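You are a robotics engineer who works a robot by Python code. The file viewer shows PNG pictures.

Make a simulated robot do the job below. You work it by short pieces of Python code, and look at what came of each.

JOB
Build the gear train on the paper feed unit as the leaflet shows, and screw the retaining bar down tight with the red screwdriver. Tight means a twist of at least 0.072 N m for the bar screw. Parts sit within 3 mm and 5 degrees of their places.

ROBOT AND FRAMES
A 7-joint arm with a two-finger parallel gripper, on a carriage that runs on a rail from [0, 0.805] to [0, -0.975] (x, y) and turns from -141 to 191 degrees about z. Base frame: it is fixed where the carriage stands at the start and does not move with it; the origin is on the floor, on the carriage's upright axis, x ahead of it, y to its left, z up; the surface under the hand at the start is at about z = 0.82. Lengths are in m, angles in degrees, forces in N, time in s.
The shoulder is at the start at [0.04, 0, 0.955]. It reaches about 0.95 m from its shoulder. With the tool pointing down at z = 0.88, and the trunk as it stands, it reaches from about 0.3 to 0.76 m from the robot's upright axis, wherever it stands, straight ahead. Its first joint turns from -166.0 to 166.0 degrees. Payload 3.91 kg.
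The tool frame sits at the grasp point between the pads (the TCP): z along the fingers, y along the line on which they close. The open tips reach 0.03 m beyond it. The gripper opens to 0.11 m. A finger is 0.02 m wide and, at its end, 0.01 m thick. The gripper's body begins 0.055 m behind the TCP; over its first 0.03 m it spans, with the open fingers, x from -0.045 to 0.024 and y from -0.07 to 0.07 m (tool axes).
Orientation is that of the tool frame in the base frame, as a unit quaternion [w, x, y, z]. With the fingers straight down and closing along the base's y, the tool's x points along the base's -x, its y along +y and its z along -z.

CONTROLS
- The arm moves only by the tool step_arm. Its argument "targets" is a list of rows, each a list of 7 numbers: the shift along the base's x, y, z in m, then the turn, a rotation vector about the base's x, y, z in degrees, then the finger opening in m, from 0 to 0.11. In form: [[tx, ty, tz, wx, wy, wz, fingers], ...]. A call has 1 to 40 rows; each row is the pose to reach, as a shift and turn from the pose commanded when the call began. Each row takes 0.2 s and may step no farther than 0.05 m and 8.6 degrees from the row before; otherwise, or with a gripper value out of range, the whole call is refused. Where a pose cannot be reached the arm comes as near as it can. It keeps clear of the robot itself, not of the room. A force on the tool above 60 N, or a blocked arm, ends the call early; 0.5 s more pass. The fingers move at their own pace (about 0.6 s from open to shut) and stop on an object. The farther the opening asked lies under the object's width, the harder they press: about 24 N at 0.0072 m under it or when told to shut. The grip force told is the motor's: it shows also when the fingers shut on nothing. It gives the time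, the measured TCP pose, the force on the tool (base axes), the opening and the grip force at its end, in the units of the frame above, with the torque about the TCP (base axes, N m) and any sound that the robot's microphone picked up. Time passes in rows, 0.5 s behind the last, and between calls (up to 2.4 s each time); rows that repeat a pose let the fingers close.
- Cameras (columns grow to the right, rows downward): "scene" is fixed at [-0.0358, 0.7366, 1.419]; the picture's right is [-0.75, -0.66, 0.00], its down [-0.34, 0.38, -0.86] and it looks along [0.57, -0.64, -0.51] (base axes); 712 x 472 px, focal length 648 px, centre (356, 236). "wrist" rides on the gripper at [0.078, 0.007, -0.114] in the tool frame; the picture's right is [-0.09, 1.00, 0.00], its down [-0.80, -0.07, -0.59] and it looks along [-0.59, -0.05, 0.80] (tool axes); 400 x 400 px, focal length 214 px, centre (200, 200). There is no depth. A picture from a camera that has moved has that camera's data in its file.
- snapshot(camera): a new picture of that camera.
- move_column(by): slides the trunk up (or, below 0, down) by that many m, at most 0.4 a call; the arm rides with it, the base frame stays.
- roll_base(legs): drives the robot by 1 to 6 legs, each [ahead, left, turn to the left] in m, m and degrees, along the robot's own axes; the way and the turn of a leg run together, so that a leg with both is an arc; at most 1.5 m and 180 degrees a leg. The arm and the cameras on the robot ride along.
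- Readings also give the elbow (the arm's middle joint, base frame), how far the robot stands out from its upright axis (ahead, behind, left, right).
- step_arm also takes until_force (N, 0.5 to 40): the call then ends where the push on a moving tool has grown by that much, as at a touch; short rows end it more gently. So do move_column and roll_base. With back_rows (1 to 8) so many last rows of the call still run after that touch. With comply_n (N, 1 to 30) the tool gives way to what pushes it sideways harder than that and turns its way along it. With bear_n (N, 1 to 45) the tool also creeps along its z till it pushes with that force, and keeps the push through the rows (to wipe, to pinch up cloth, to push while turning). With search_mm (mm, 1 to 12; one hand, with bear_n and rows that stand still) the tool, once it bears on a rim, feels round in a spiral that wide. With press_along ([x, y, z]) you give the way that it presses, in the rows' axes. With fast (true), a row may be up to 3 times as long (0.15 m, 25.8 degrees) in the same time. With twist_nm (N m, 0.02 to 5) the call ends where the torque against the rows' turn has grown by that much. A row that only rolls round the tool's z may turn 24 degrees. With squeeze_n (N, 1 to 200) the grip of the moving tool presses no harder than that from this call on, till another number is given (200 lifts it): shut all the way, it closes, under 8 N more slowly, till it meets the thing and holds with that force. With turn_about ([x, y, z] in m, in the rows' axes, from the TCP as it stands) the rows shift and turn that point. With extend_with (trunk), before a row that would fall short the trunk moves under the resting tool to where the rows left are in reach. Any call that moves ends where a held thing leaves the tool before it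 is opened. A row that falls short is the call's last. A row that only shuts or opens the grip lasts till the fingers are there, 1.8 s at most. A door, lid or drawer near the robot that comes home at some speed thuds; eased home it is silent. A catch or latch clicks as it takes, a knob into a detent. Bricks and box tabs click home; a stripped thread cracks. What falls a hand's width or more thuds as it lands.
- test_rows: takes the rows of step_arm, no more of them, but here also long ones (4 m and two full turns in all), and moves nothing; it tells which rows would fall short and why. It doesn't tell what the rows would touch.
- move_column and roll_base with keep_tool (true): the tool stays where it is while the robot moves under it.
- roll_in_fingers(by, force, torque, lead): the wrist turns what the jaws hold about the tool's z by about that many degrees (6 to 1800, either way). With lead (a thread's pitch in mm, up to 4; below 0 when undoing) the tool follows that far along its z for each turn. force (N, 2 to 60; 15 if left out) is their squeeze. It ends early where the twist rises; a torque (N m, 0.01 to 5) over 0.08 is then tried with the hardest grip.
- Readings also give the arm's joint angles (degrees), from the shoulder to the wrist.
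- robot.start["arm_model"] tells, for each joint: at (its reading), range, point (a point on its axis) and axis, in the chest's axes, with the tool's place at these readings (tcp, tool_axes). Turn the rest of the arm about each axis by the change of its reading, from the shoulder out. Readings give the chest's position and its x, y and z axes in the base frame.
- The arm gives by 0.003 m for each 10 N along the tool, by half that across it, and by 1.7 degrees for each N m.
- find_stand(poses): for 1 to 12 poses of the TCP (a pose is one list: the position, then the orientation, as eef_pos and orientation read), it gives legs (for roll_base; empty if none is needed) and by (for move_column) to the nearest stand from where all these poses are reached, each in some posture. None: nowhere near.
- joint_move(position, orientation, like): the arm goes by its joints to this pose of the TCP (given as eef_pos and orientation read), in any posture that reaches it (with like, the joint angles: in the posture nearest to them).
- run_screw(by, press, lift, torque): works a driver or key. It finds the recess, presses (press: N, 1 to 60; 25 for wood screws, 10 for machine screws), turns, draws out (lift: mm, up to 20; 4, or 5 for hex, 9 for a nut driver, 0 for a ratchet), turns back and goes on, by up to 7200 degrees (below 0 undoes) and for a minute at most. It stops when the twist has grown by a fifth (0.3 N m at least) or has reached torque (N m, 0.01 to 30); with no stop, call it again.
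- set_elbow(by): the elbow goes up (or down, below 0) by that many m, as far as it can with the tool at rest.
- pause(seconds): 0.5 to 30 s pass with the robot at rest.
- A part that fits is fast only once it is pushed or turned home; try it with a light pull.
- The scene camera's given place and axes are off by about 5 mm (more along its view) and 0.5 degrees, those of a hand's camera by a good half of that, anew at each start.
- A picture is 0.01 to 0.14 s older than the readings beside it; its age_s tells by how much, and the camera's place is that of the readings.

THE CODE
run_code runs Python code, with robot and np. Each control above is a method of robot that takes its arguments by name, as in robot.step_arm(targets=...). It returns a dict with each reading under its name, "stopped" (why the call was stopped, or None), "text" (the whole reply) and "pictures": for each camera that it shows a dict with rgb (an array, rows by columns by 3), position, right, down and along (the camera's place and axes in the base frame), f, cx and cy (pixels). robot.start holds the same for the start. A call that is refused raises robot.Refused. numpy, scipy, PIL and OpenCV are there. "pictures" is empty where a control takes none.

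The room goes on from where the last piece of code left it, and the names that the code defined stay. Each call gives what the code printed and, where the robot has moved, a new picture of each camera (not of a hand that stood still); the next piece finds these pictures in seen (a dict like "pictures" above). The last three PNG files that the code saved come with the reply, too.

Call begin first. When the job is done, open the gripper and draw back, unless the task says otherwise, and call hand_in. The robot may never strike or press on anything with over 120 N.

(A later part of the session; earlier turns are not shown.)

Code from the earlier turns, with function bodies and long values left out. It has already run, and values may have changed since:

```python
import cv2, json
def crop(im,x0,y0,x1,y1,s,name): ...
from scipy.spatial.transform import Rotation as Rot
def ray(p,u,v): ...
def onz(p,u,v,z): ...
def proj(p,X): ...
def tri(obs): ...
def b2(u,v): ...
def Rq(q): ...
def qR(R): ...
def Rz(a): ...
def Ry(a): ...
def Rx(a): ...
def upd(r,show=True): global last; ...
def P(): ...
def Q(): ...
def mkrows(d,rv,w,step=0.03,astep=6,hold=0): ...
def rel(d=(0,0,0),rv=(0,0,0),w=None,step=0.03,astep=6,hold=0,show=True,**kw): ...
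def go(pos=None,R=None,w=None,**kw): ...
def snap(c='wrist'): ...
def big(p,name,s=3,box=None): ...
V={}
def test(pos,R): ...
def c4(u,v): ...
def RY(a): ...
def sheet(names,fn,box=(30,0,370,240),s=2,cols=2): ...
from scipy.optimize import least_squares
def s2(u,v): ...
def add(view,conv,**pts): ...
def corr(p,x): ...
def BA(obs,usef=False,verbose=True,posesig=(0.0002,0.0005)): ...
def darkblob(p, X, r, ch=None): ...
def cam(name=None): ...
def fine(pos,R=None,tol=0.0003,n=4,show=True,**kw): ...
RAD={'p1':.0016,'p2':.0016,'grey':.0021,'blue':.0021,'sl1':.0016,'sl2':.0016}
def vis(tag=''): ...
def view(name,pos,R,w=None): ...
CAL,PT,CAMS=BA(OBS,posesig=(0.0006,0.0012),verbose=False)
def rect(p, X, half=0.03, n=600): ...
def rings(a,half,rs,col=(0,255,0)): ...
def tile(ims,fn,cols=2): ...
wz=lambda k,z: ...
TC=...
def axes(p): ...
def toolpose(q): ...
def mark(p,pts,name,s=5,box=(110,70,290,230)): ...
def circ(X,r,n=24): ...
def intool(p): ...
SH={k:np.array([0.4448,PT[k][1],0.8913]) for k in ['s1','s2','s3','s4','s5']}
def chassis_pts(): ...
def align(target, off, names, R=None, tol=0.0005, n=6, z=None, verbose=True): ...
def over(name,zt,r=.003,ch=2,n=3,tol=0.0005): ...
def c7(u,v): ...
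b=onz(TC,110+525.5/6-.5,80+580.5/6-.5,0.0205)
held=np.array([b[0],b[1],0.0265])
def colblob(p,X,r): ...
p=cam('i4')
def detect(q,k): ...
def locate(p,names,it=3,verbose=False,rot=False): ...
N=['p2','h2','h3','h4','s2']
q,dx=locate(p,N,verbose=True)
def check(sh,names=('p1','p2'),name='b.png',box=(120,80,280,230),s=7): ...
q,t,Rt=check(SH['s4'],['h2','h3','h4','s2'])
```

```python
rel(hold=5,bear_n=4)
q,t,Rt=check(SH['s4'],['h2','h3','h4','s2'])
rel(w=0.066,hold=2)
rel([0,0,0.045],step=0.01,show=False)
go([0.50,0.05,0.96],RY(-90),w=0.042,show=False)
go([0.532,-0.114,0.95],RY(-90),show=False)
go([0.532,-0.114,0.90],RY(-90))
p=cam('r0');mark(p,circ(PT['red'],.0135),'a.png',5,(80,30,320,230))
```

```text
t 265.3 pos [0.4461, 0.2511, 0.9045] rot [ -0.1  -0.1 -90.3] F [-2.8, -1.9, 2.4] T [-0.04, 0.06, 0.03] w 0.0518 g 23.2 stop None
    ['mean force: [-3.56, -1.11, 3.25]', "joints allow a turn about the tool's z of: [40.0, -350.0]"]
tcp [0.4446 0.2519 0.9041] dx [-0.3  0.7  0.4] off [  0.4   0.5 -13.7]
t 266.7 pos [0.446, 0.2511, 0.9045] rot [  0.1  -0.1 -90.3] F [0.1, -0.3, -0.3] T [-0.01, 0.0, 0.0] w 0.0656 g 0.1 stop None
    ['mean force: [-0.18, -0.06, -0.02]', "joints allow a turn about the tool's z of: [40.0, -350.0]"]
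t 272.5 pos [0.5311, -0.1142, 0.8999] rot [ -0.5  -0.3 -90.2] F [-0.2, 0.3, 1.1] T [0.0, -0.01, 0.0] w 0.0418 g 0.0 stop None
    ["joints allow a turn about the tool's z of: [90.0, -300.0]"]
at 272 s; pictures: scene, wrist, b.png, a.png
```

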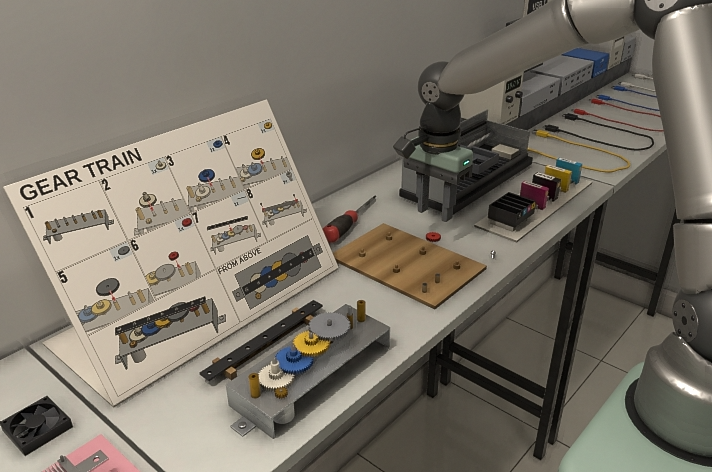

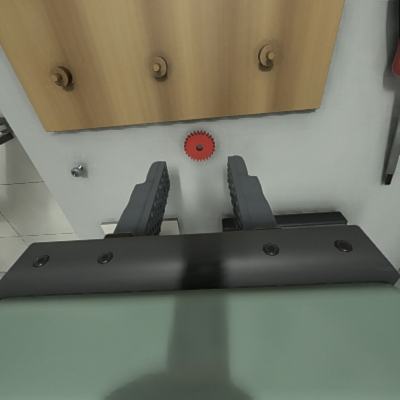

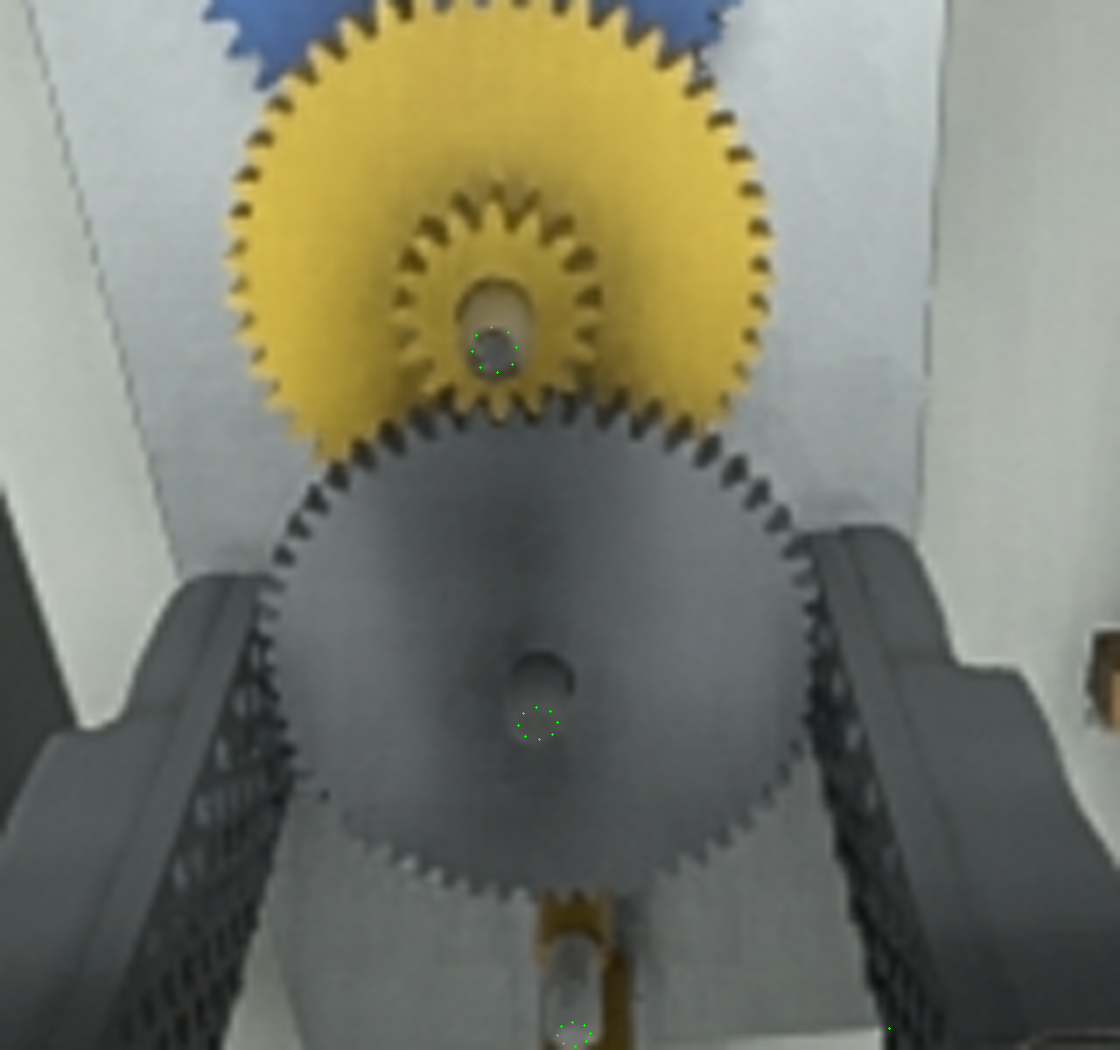

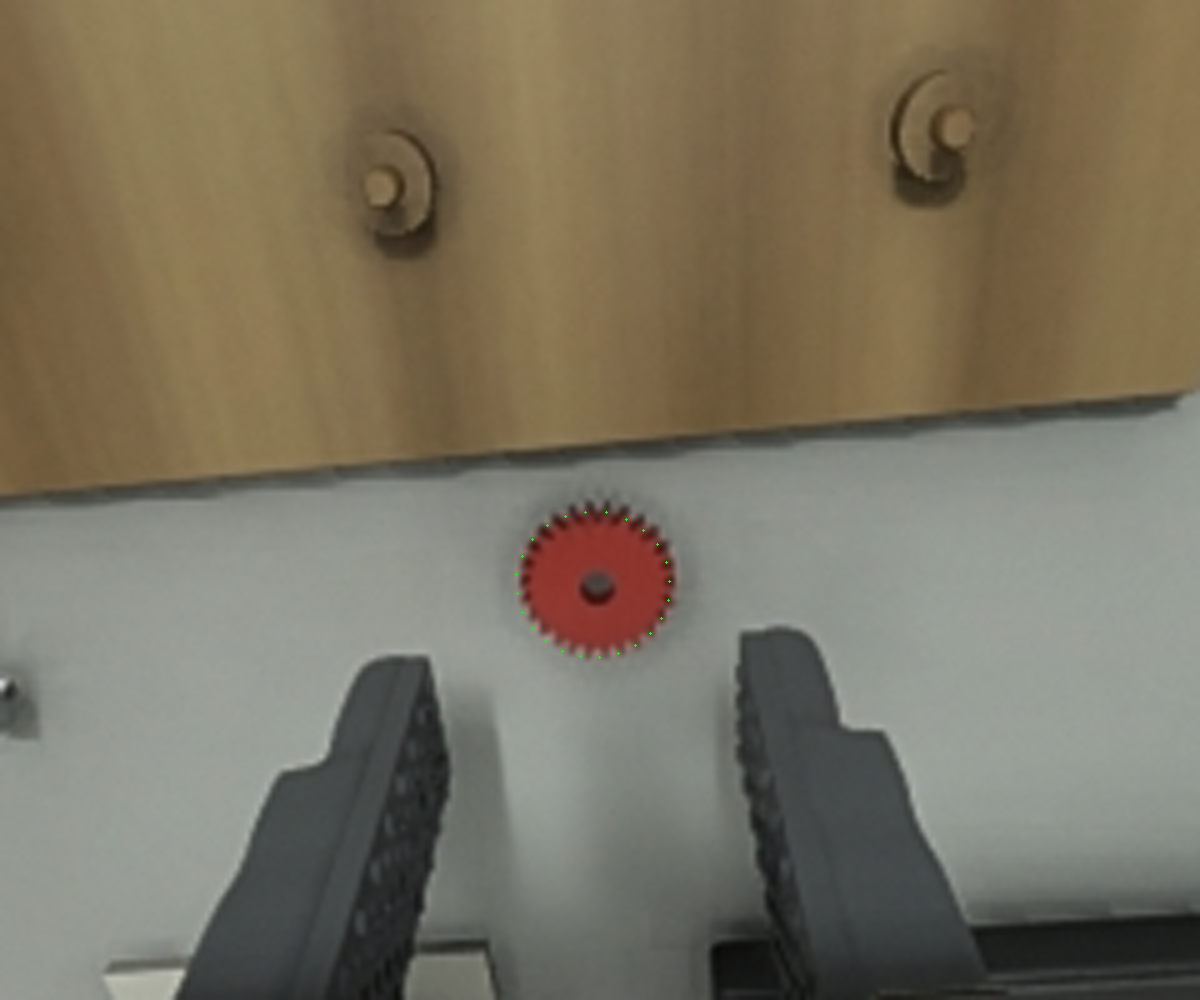

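```python
p,X,t=over('red',0.87,ch=0,n=2)
p,X,t=over('red',0.853,ch=0,n=2)
rel([X[0]-t[0],X[1]-t[1],-0.005],step=0.001,until_force=2.5,w=0.035)
rel([0,0,0.001],show=False)
rel(w=0.0,hold=2)
rel([0,0,0.015],step=0.005)
rel([-0.01,0,0.08])
p=cam('hr');q=intool(p)
mark(q,circ([0,0.0005,0.0245],.0135,24)+circ([0,0.0005,0.0245],.003,12),'a.png',10,(155,130,245,210))
```

```text
[ 0.5326 -0.1145  0.8261] [ 0.5314 -0.1137  0.8989] [  1.2  -0.8 -72.8]
[ 0.5346 -0.1148  0.8261] [ 0.5327 -0.1157  0.8681] [  1.9   0.8 -42. ]
[ 0.5346 -0.1148  0.8261] [ 0.5327 -0.1157  0.8681] [  1.9   0.8 -42. ]
[ 0.5325 -0.1143  0.8261] [ 0.531  -0.114   0.8543] [  1.5  -0.3 -28.1]
t 277.2 pos [0.5321, -0.1144, 0.8501] rot [ -0.5  -0.3 -90.2] F [-0.4, -0.7, 0.8] T [0.03, 0.04, -0.02] w 0.0346 g 0.1 stop stopped in row 5: the force on the tool changed by as much as was asked; the commanded pose now lies on the row's line, as far along as the tool got
    ["joints allow a turn about the tool's z of: [140.0, -300.0]", "stopped in row 5: the force on the tool changed by as much as was asked; the commanded pose now lies on the row's line, as far along as the tool got"]
t 278.5 pos [0.5327, -0.1145, 0.8511] rot [ -0.5  -0.3 -90.2] F [-0.4, -0.1, 0.5] T [0.0, 0.01, 0.01] w 0.0236 g 23.9 stop None
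    ['mean force: [-0.03, 0.05, -0.17]', "joints allow a turn about the tool's z of: [140.0, -300.0]"]
t 279.5 pos [0.5333, -0.114, 0.8664] rot [ -0.5  -0.3 -90.2] F [-0.3, -0.8, -0.4] T [-0.03, -0.02, 0.01] w 0.0236 g 23.8 stop None
    ["joints allow a turn about the tool's z of: [140.0, -300.0]"]
t 280.6 pos [0.5217, -0.1149, 0.9442] rot [ -0.5  -0.3 -90.2] F [0.8, -0.4, 0.0] T [0.03, 0.01, -0.01] w 0.0236 g 23.9 stop None
    ["joints allow a turn about the tool's z of: [90.0, -300.0]"]
at 281 s; pictures: scene, wrist, a.png
```

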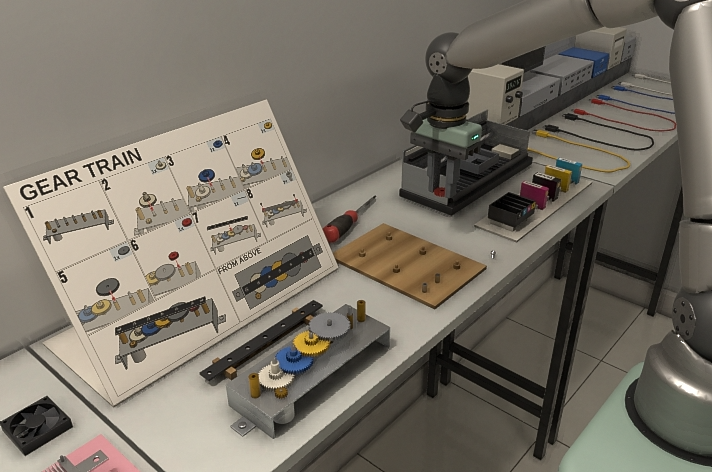

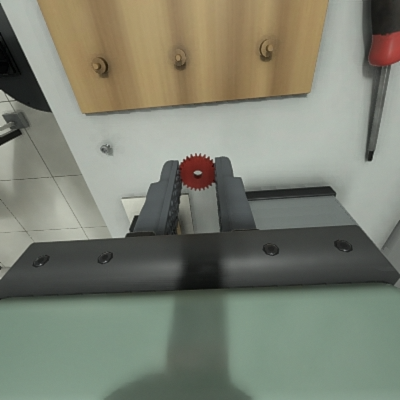

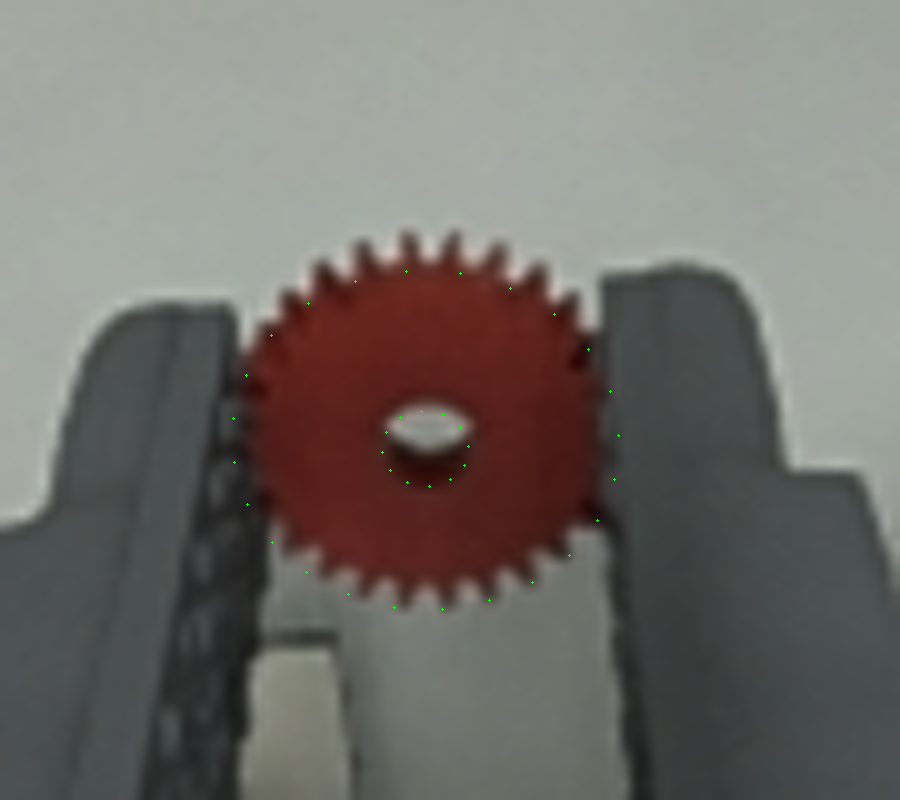

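```python
b=onz(TC,155+428.5/10-.5,130+445.5/10-.5,0.0247);print(b)
held=np.array([b[0],b[1],0.0307])
go([0.46,0.10,0.96],RY(-90),show=False)
go([0.444,0.212,0.955],RY(-90),show=False)
go([0.444,0.212,0.93],RY(-90),step=0.01,show=False)
p=cam('i5');N=['p2','h3','h4','s3']
q,dx=locate(p,N,verbose=True);print(dx*1000)
mark(q,chassis_pts()+sum([circ(PT[k],.003,10) for k in ['h1','h2','h3','h4']],[]),'a.png',5,(110,0,370,230))
```

```text
[0.0002 0.0007 0.0247]
res {'p2': [0.5, 0.87], 'h3': [-0.16, 0.05], 'h4': [-0.3, 0.02], 's3': [0.07, -0.3]}
[-0.552  -0.7259 -0.8641]
at 285 s; pictures: scene, wrist, a.png
```

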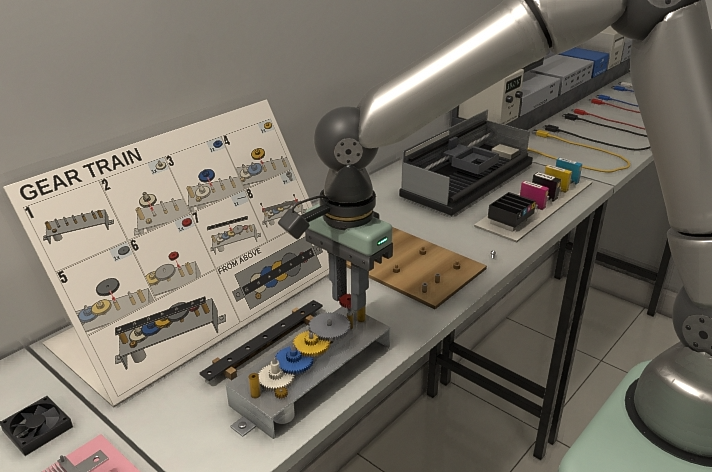

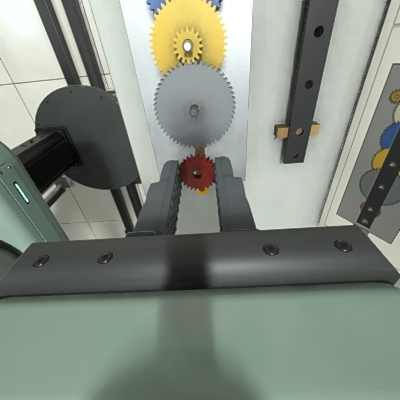

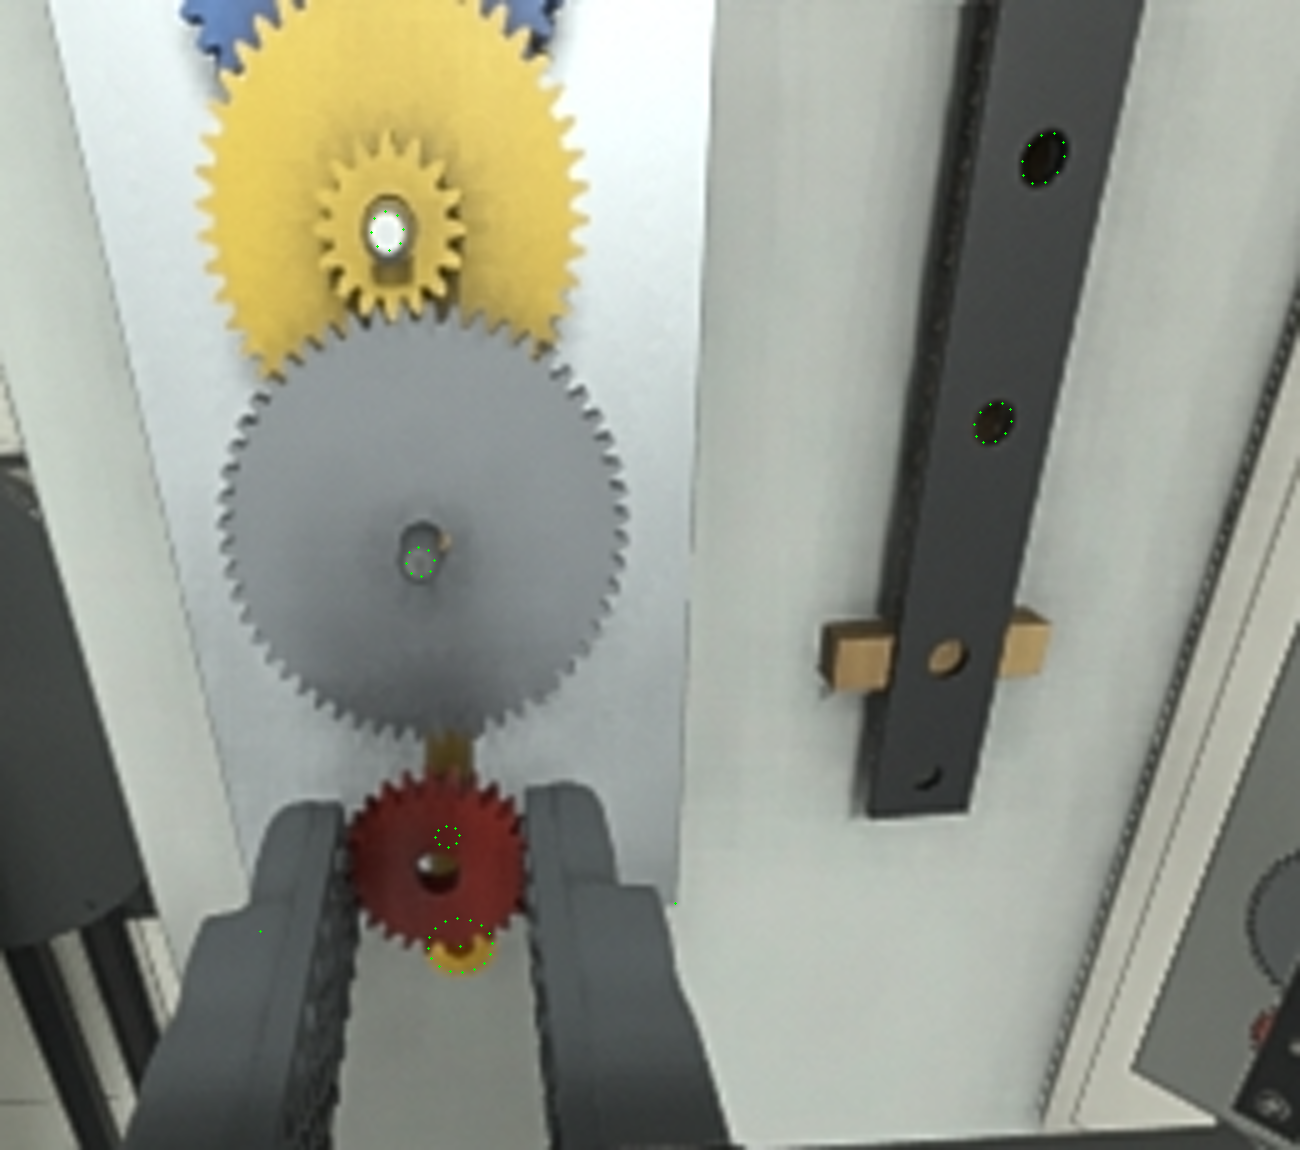

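```python
N=['h3','h4','s3']
q,t,Rt=align(SH['s5'],held,N,z=0.927)
rel([0,0,-0.021],step=0.001,until_force=5,hold=2)
q,t,Rt=check(SH['s5'],N)
```

```text
0 err mm [ 0.82 -2.27 -3.54] tcp [0.4432 0.2143 0.9305] rot [0. 0. 0.] dx [-0.6 -0.7 -1.2]
1 err mm [-1.48 -0.06 -0.6 ] tcp [0.4455 0.2121 0.9276] rot [0. 0. 0.] dx [-1.  -0.1  0.1]
2 err mm [-0.39  1.05 -0.54] tcp [0.4445 0.211  0.9275] rot [0. 0. 0.] dx [-0.  -0.1 -0.4]
3 err mm [-0.4  -0.25  0.92] tcp [0.4445 0.2122 0.9261] rot [0. 0. 0.] dx [-0.2  0.2 -1.8]
t 288.6 pos [0.4441, 0.211, 0.9218] rot [  0.3   0.1 -90.2] F [2.1, 3.8, 0.1] T [0.06, -0.07, 0.01] w 0.0236 g 23.9 stop stopped in row 8: the force on the tool changed by as much as was asked; the commanded pose now lies on the row's line, as far along as the tool got
    ["joints allow a turn about the tool's z of: [40.0, -350.0]", "stopped in row 8: the force on the tool changed by as much as was asked; the commanded pose now lies on the row's line, as far along as the tool got"]
tcp [0.4438 0.2125 0.922 ] dx [ 0.4 -0.6 -1. ] off [-0.2  0.6  0. ]
at 289 s; pictures: scene, wrist, b.png
```

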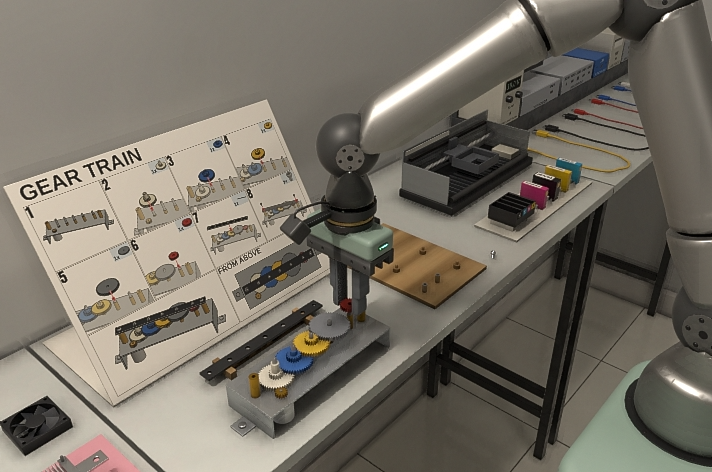

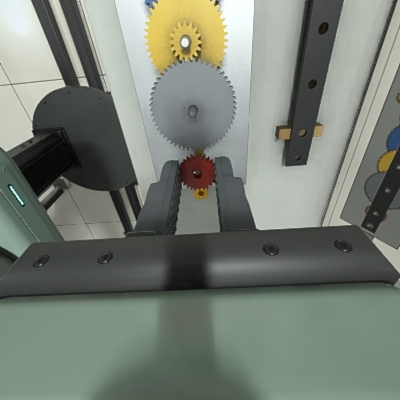

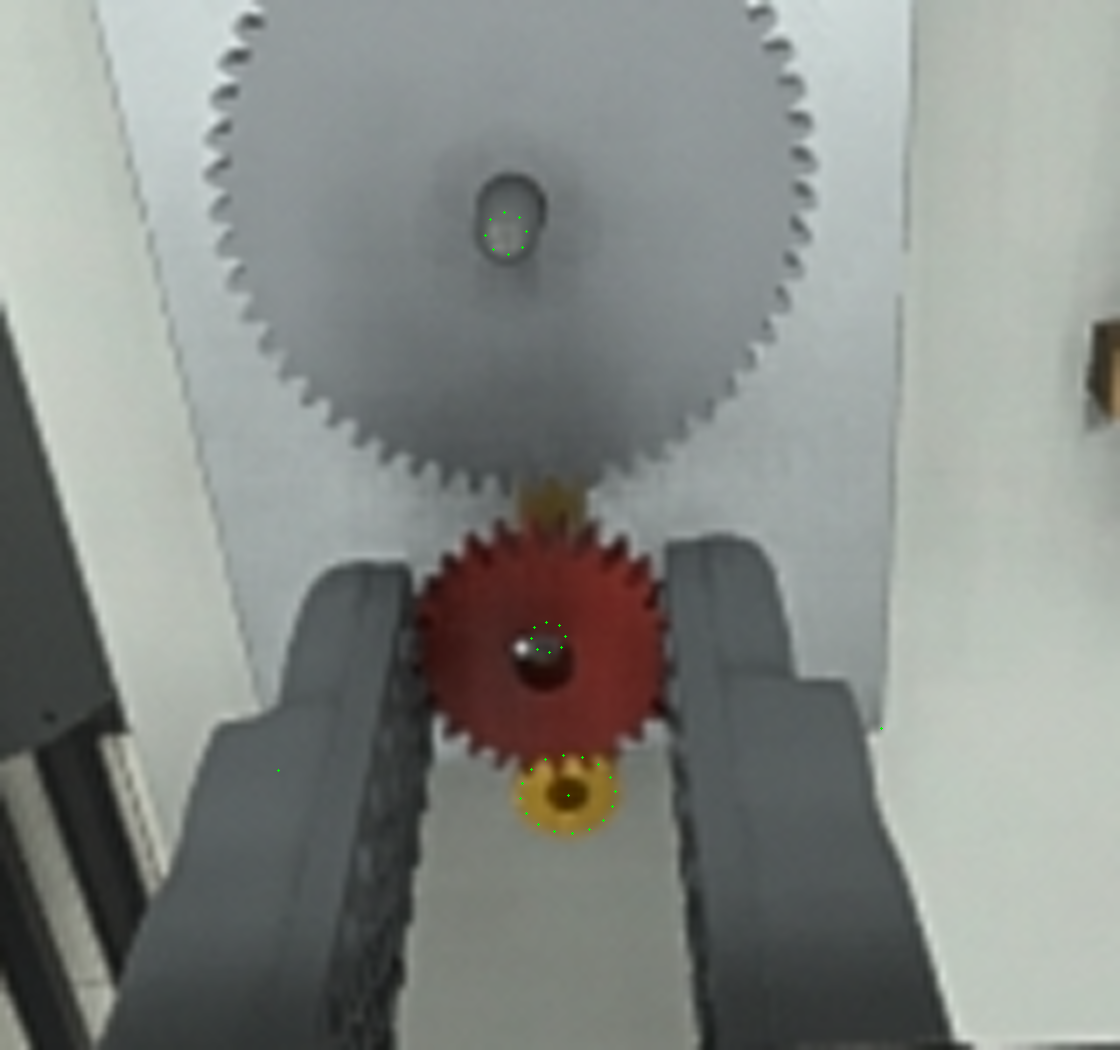

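```python
rel([0.0004,0.0007,-0.002],step=0.001,show=True)
rel([0,0,-0.013],step=0.001,until_force=6,hold=2)
q,t,Rt=check(SH['s5'],N)
```

```text
t 289.4 pos [0.4441, 0.211, 0.9213] rot [  0.3   0.1 -90.2] F [2.2, 1.7, 1.9] T [0.08, -0.07, -0.01] w 0.0236 g 23.9 stop None
    ["joints allow a turn about the tool's z of: [40.0, -350.0]"]
t 293.0 pos [0.4444, 0.2112, 0.9098] rot [  0.   -0.4 -90.2] F [1.2, 0.4, 0.1] T [0.0, -0.01, -0.01] w 0.0236 g 24.2 stop stopped in row 15: the force on the tool changed by as much as was asked; the commanded pose now lies on the row's line, as far along as the tool got
    ['mean force: [1.69, 1.05, 5.8]', "joints allow a turn about the tool's z of: [40.0, -350.0]", "stopped in row 15: the force on the tool changed by as much as was asked; the commanded pose now lies on the row's line, as far along as the tool got"]
tcp [0.4438 0.2127 0.9095] dx [-1.2 -1.5 -0.5] off [ -0.1   0.5 -12.5]
at 293 s; pictures: scene, wrist, b.png
```

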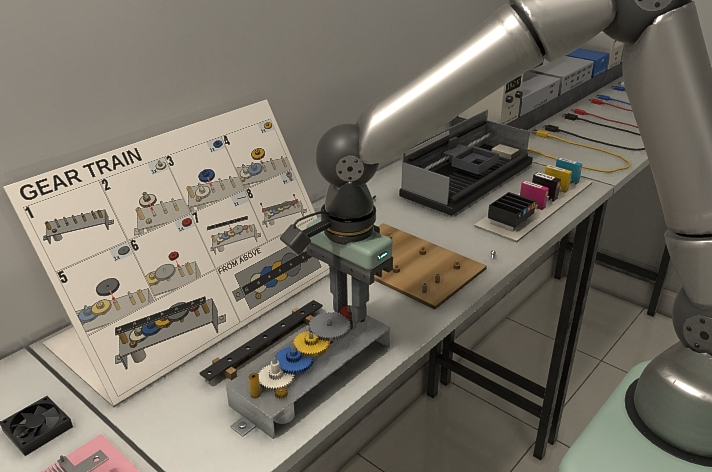

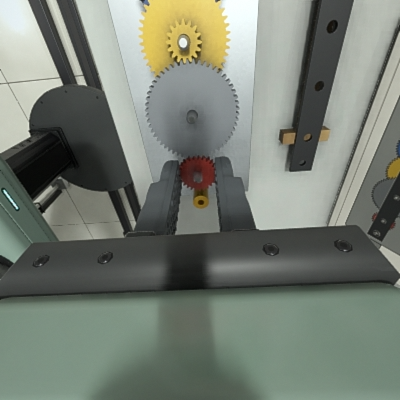

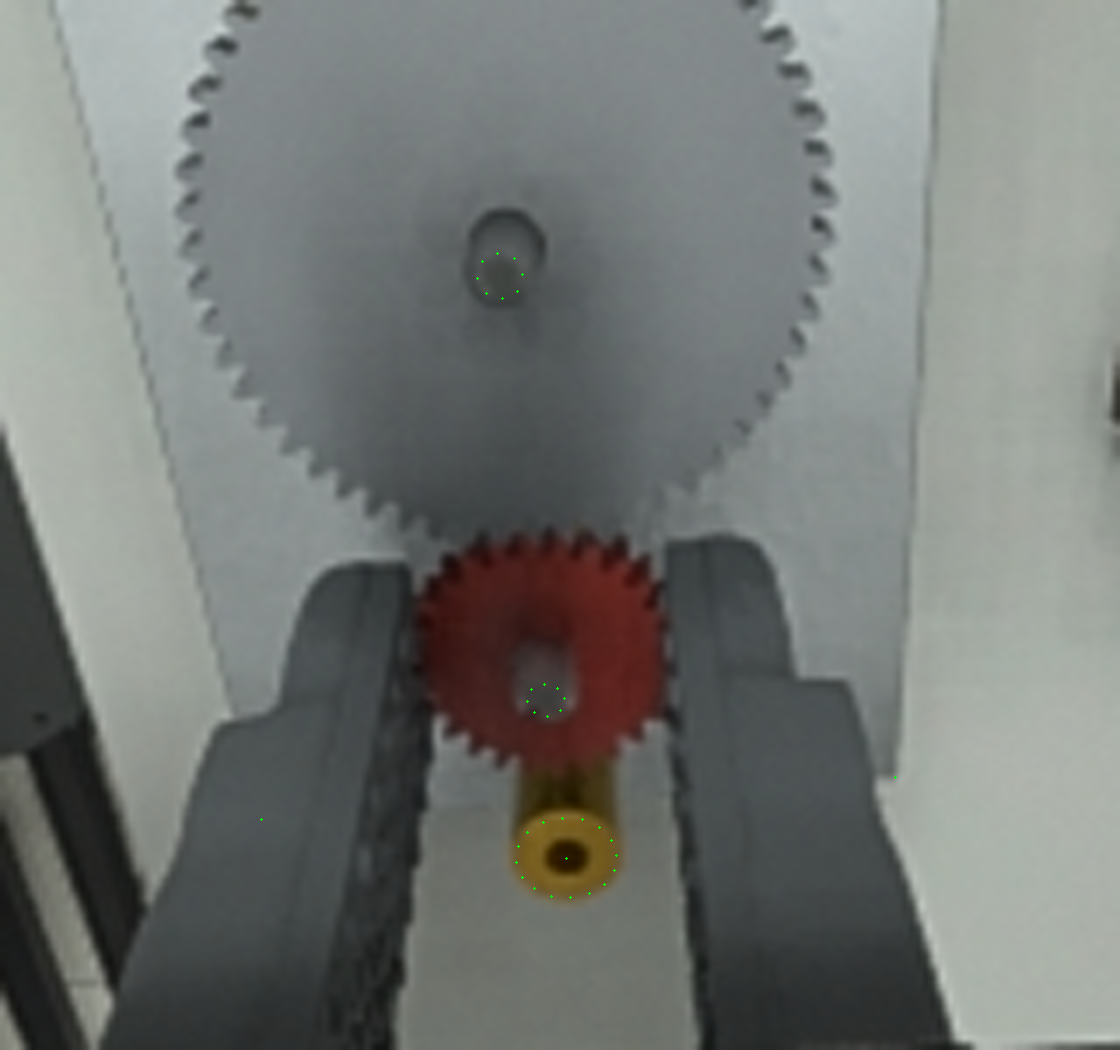

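```python
rel(hold=4,bear_n=4)
rel(w=0.036,hold=2)
rel([0,0,0.04],step=0.01,show=False)
view('m1',[0.445,0.15,0.945],RY(-90),w=0.09)
view('m2',[0.47,0.22,0.945],RY(-45))
view('m3',[0.50,0.28,0.945],RY(0))
big(V['m1'],'a.png',6,(110,0,290,170));big(V['m3'],'b.png',4,(30,0,370,200))
big(snap('scene'),'c.png',7,(230,280,400,420))
```

```text
t 294.1 pos [0.4444, 0.2112, 0.9098] rot [  0.   -0.4 -90.2] F [0.4, -0.4, 3.1] T [-0.04, -0.01, 0.01] w 0.0236 g 24.9 stop None
    ['mean force: [-0.02, -0.15, 3.55]', "joints allow a turn about the tool's z of: [40.0, -350.0]"]
t 295.1 pos [0.4441, 0.2108, 0.909] rot [  0.   -0.4 -90.2] F [-0.2, 0.3, 0.0] T [0.03, 0.01, 0.01] w 0.0357 g 0.1 stop None
    ['mean force: [-0.15, -0.2, 0.67]', "joints allow a turn about the tool's z of: [40.0, -350.0]"]
m1 [0.4432 0.15   0.942 ] None
m2 [0.4705 0.2182 0.9446] None
m3 [0.5017 0.2806 0.9484] None
at 302 s; pictures: scene, wrist, a.png, b.png, c.png
```

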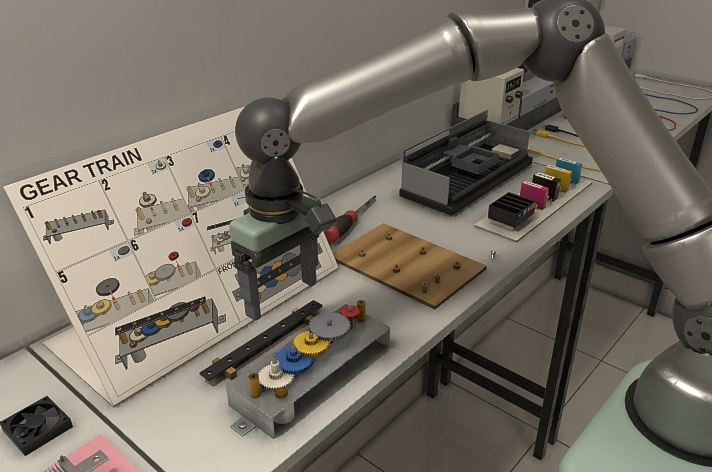

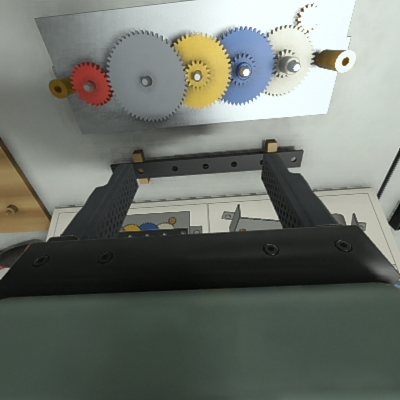

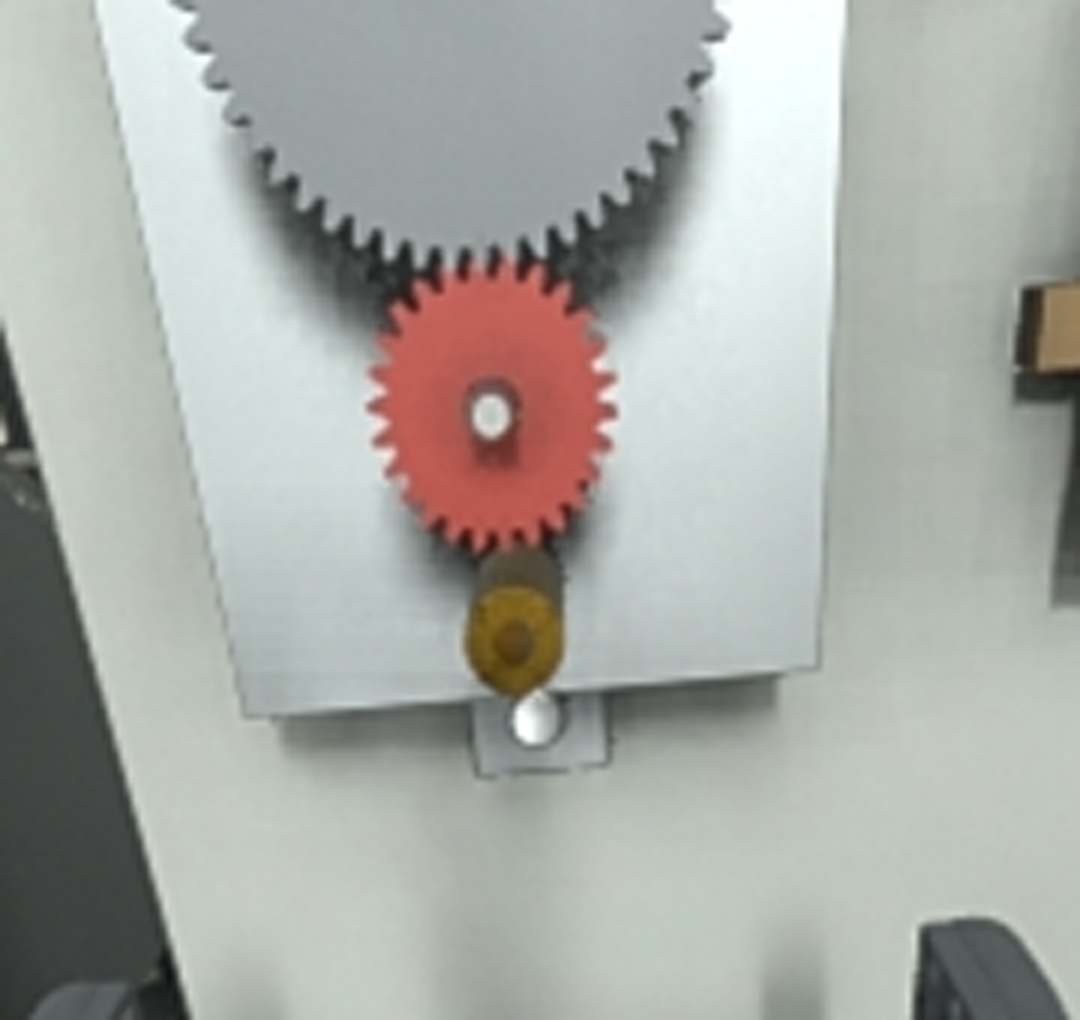

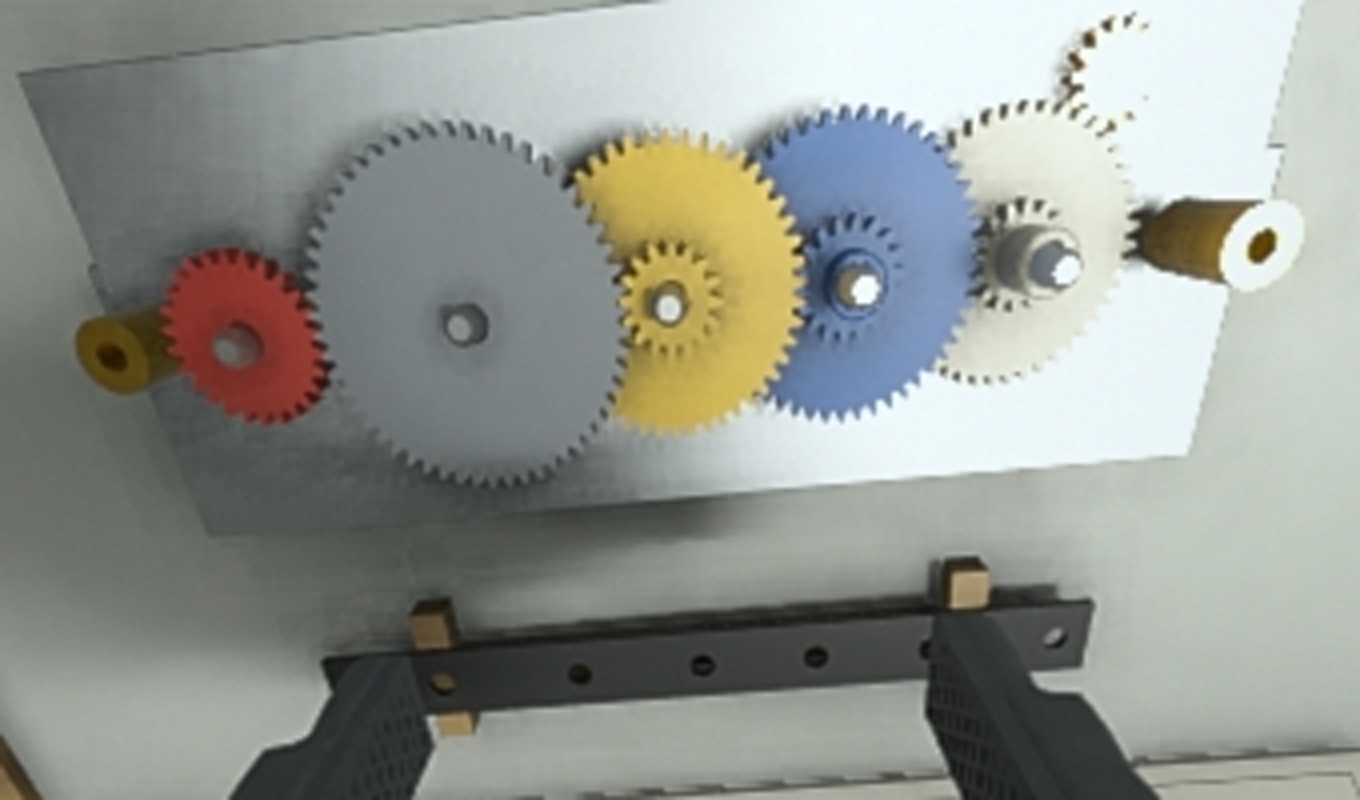

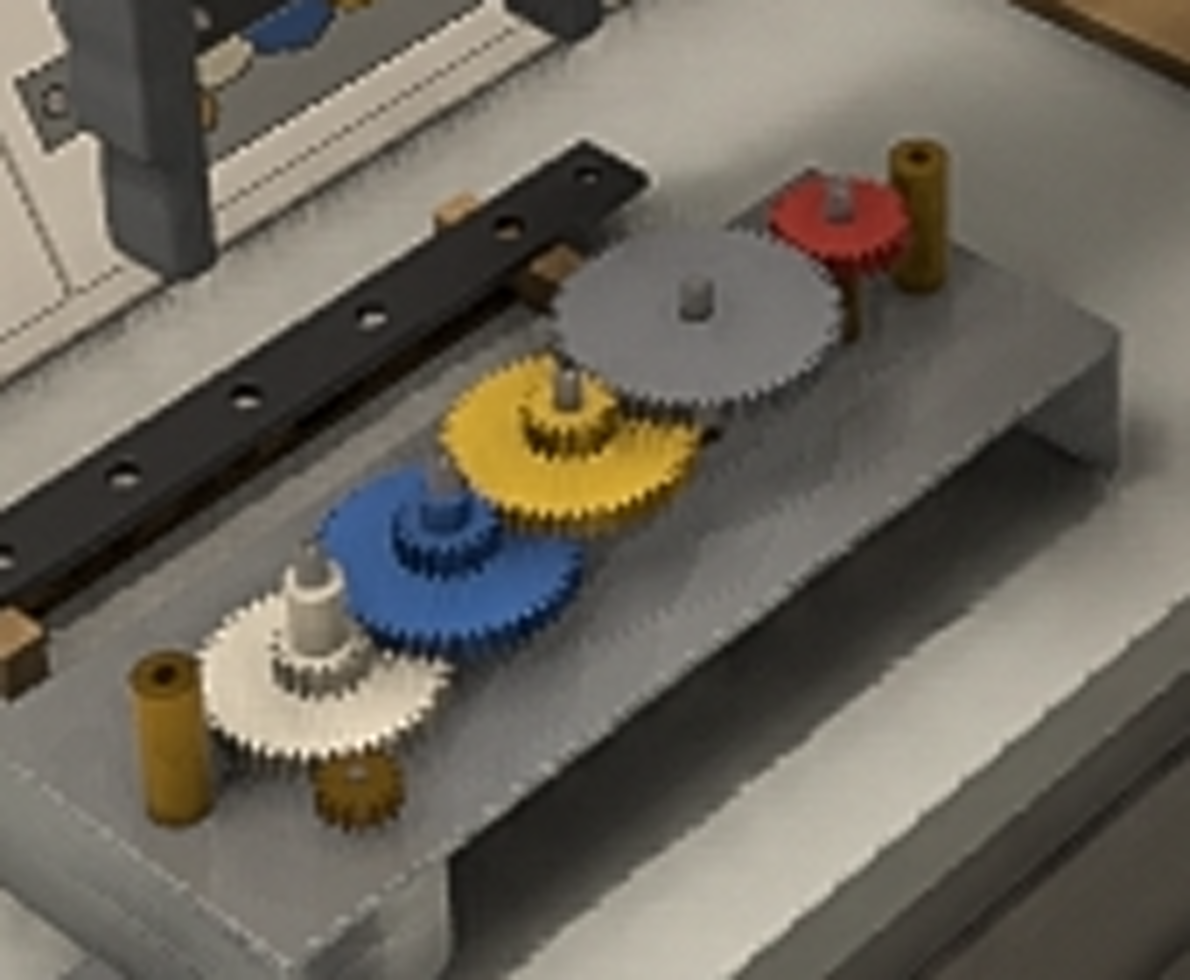

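```python
go([0.53,0.293,0.945],RY(-90),w=0.04,show=False)
go([0.540,0.293,0.89],RY(-90),step=0.015,show=False)
p=cam('b0');N=['h1','h2','h3','h4']
q,dx=locate(p,N,verbose=True);t,Rt=toolpose(q);print(t,(Rt*RY(-90).inv()).as_rotvec(degrees=True))
mark(q,sum([circ(PT[k],.003,10) for k in ['h0','h1','h2','h3','h4']],[])+[PT[k]+[s*0.009,0,0] for k in ['h0','h1','h2','h3','h4'] for s in(-1,1)],'a.png',5,(110,0,290,230))
```

```text
res {'h1': [0.22, 0.04], 'h2': [0.11, -0.96], 'h3': [-0.26, 0.22], 'h4': [-0.41, 0.0]}
[0.5381 0.2934 0.8899] [-0.1803  0.1015 -0.008 ]
at 307 s; pictures: scene, wrist, a.png
```

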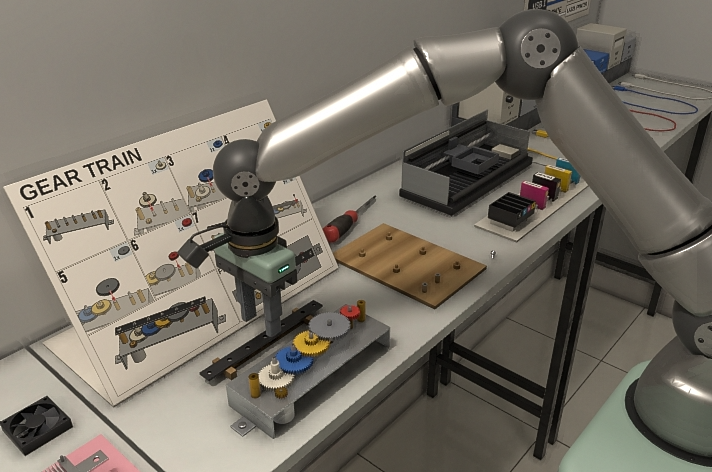

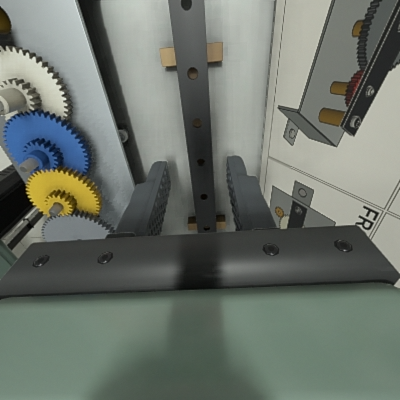

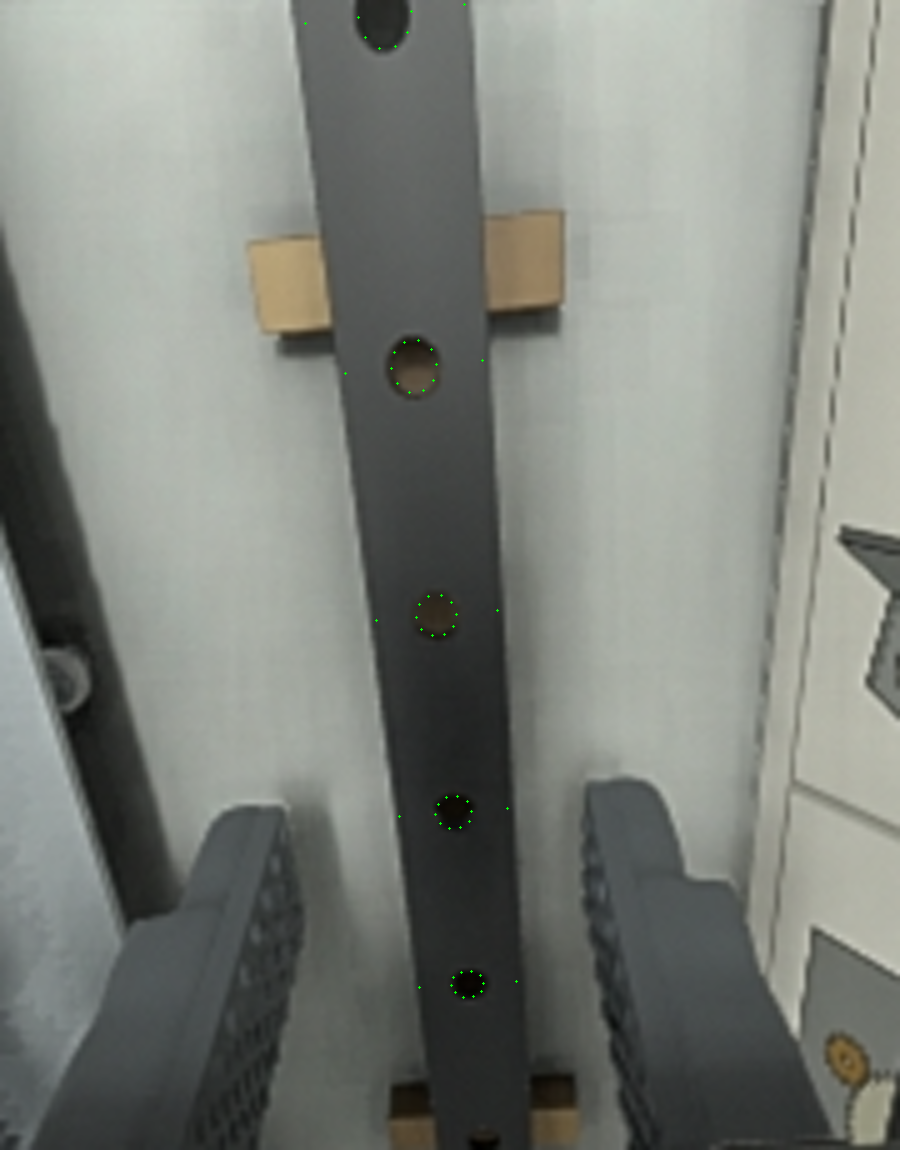

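```python
rel([0.5394-t[0],0.293-t[1],0.8585-t[2]],step=0.005,until_force=5)
p=cam('b1');N=['h1','h3','h4']
q,dx=locate(p,N,verbose=True);t,Rt=toolpose(q);print(t,(Rt*RY(-90).inv()).as_rotvec(degrees=True))
mark(q,sum([circ(PT[k],.003,10) for k in ['h0','h1','h2','h3','h4']],[])+[PT['scr2']],'a.png',5,(70,0,290,230))
```

```text
t 308.3 pos [0.5402, 0.2905, 0.8592] rot [ -0.1  -0.1 -90.2] F [-0.7, -0.2, -0.5] T [-0.02, -0.01, 0.01] w 0.0404 g 0.1 stop None
    ["joints allow a turn about the tool's z of: [90.0, -330.0]"]
res {'h1': [0.43, 0.02], 'h3': [-0.12, -0.05], 'h4': [-0.22, 0.02]}
[0.5388 0.2929 0.8587] [-0.0604  0.0978 -0.0997]
at 308 s; pictures: scene, wrist, a.png
```

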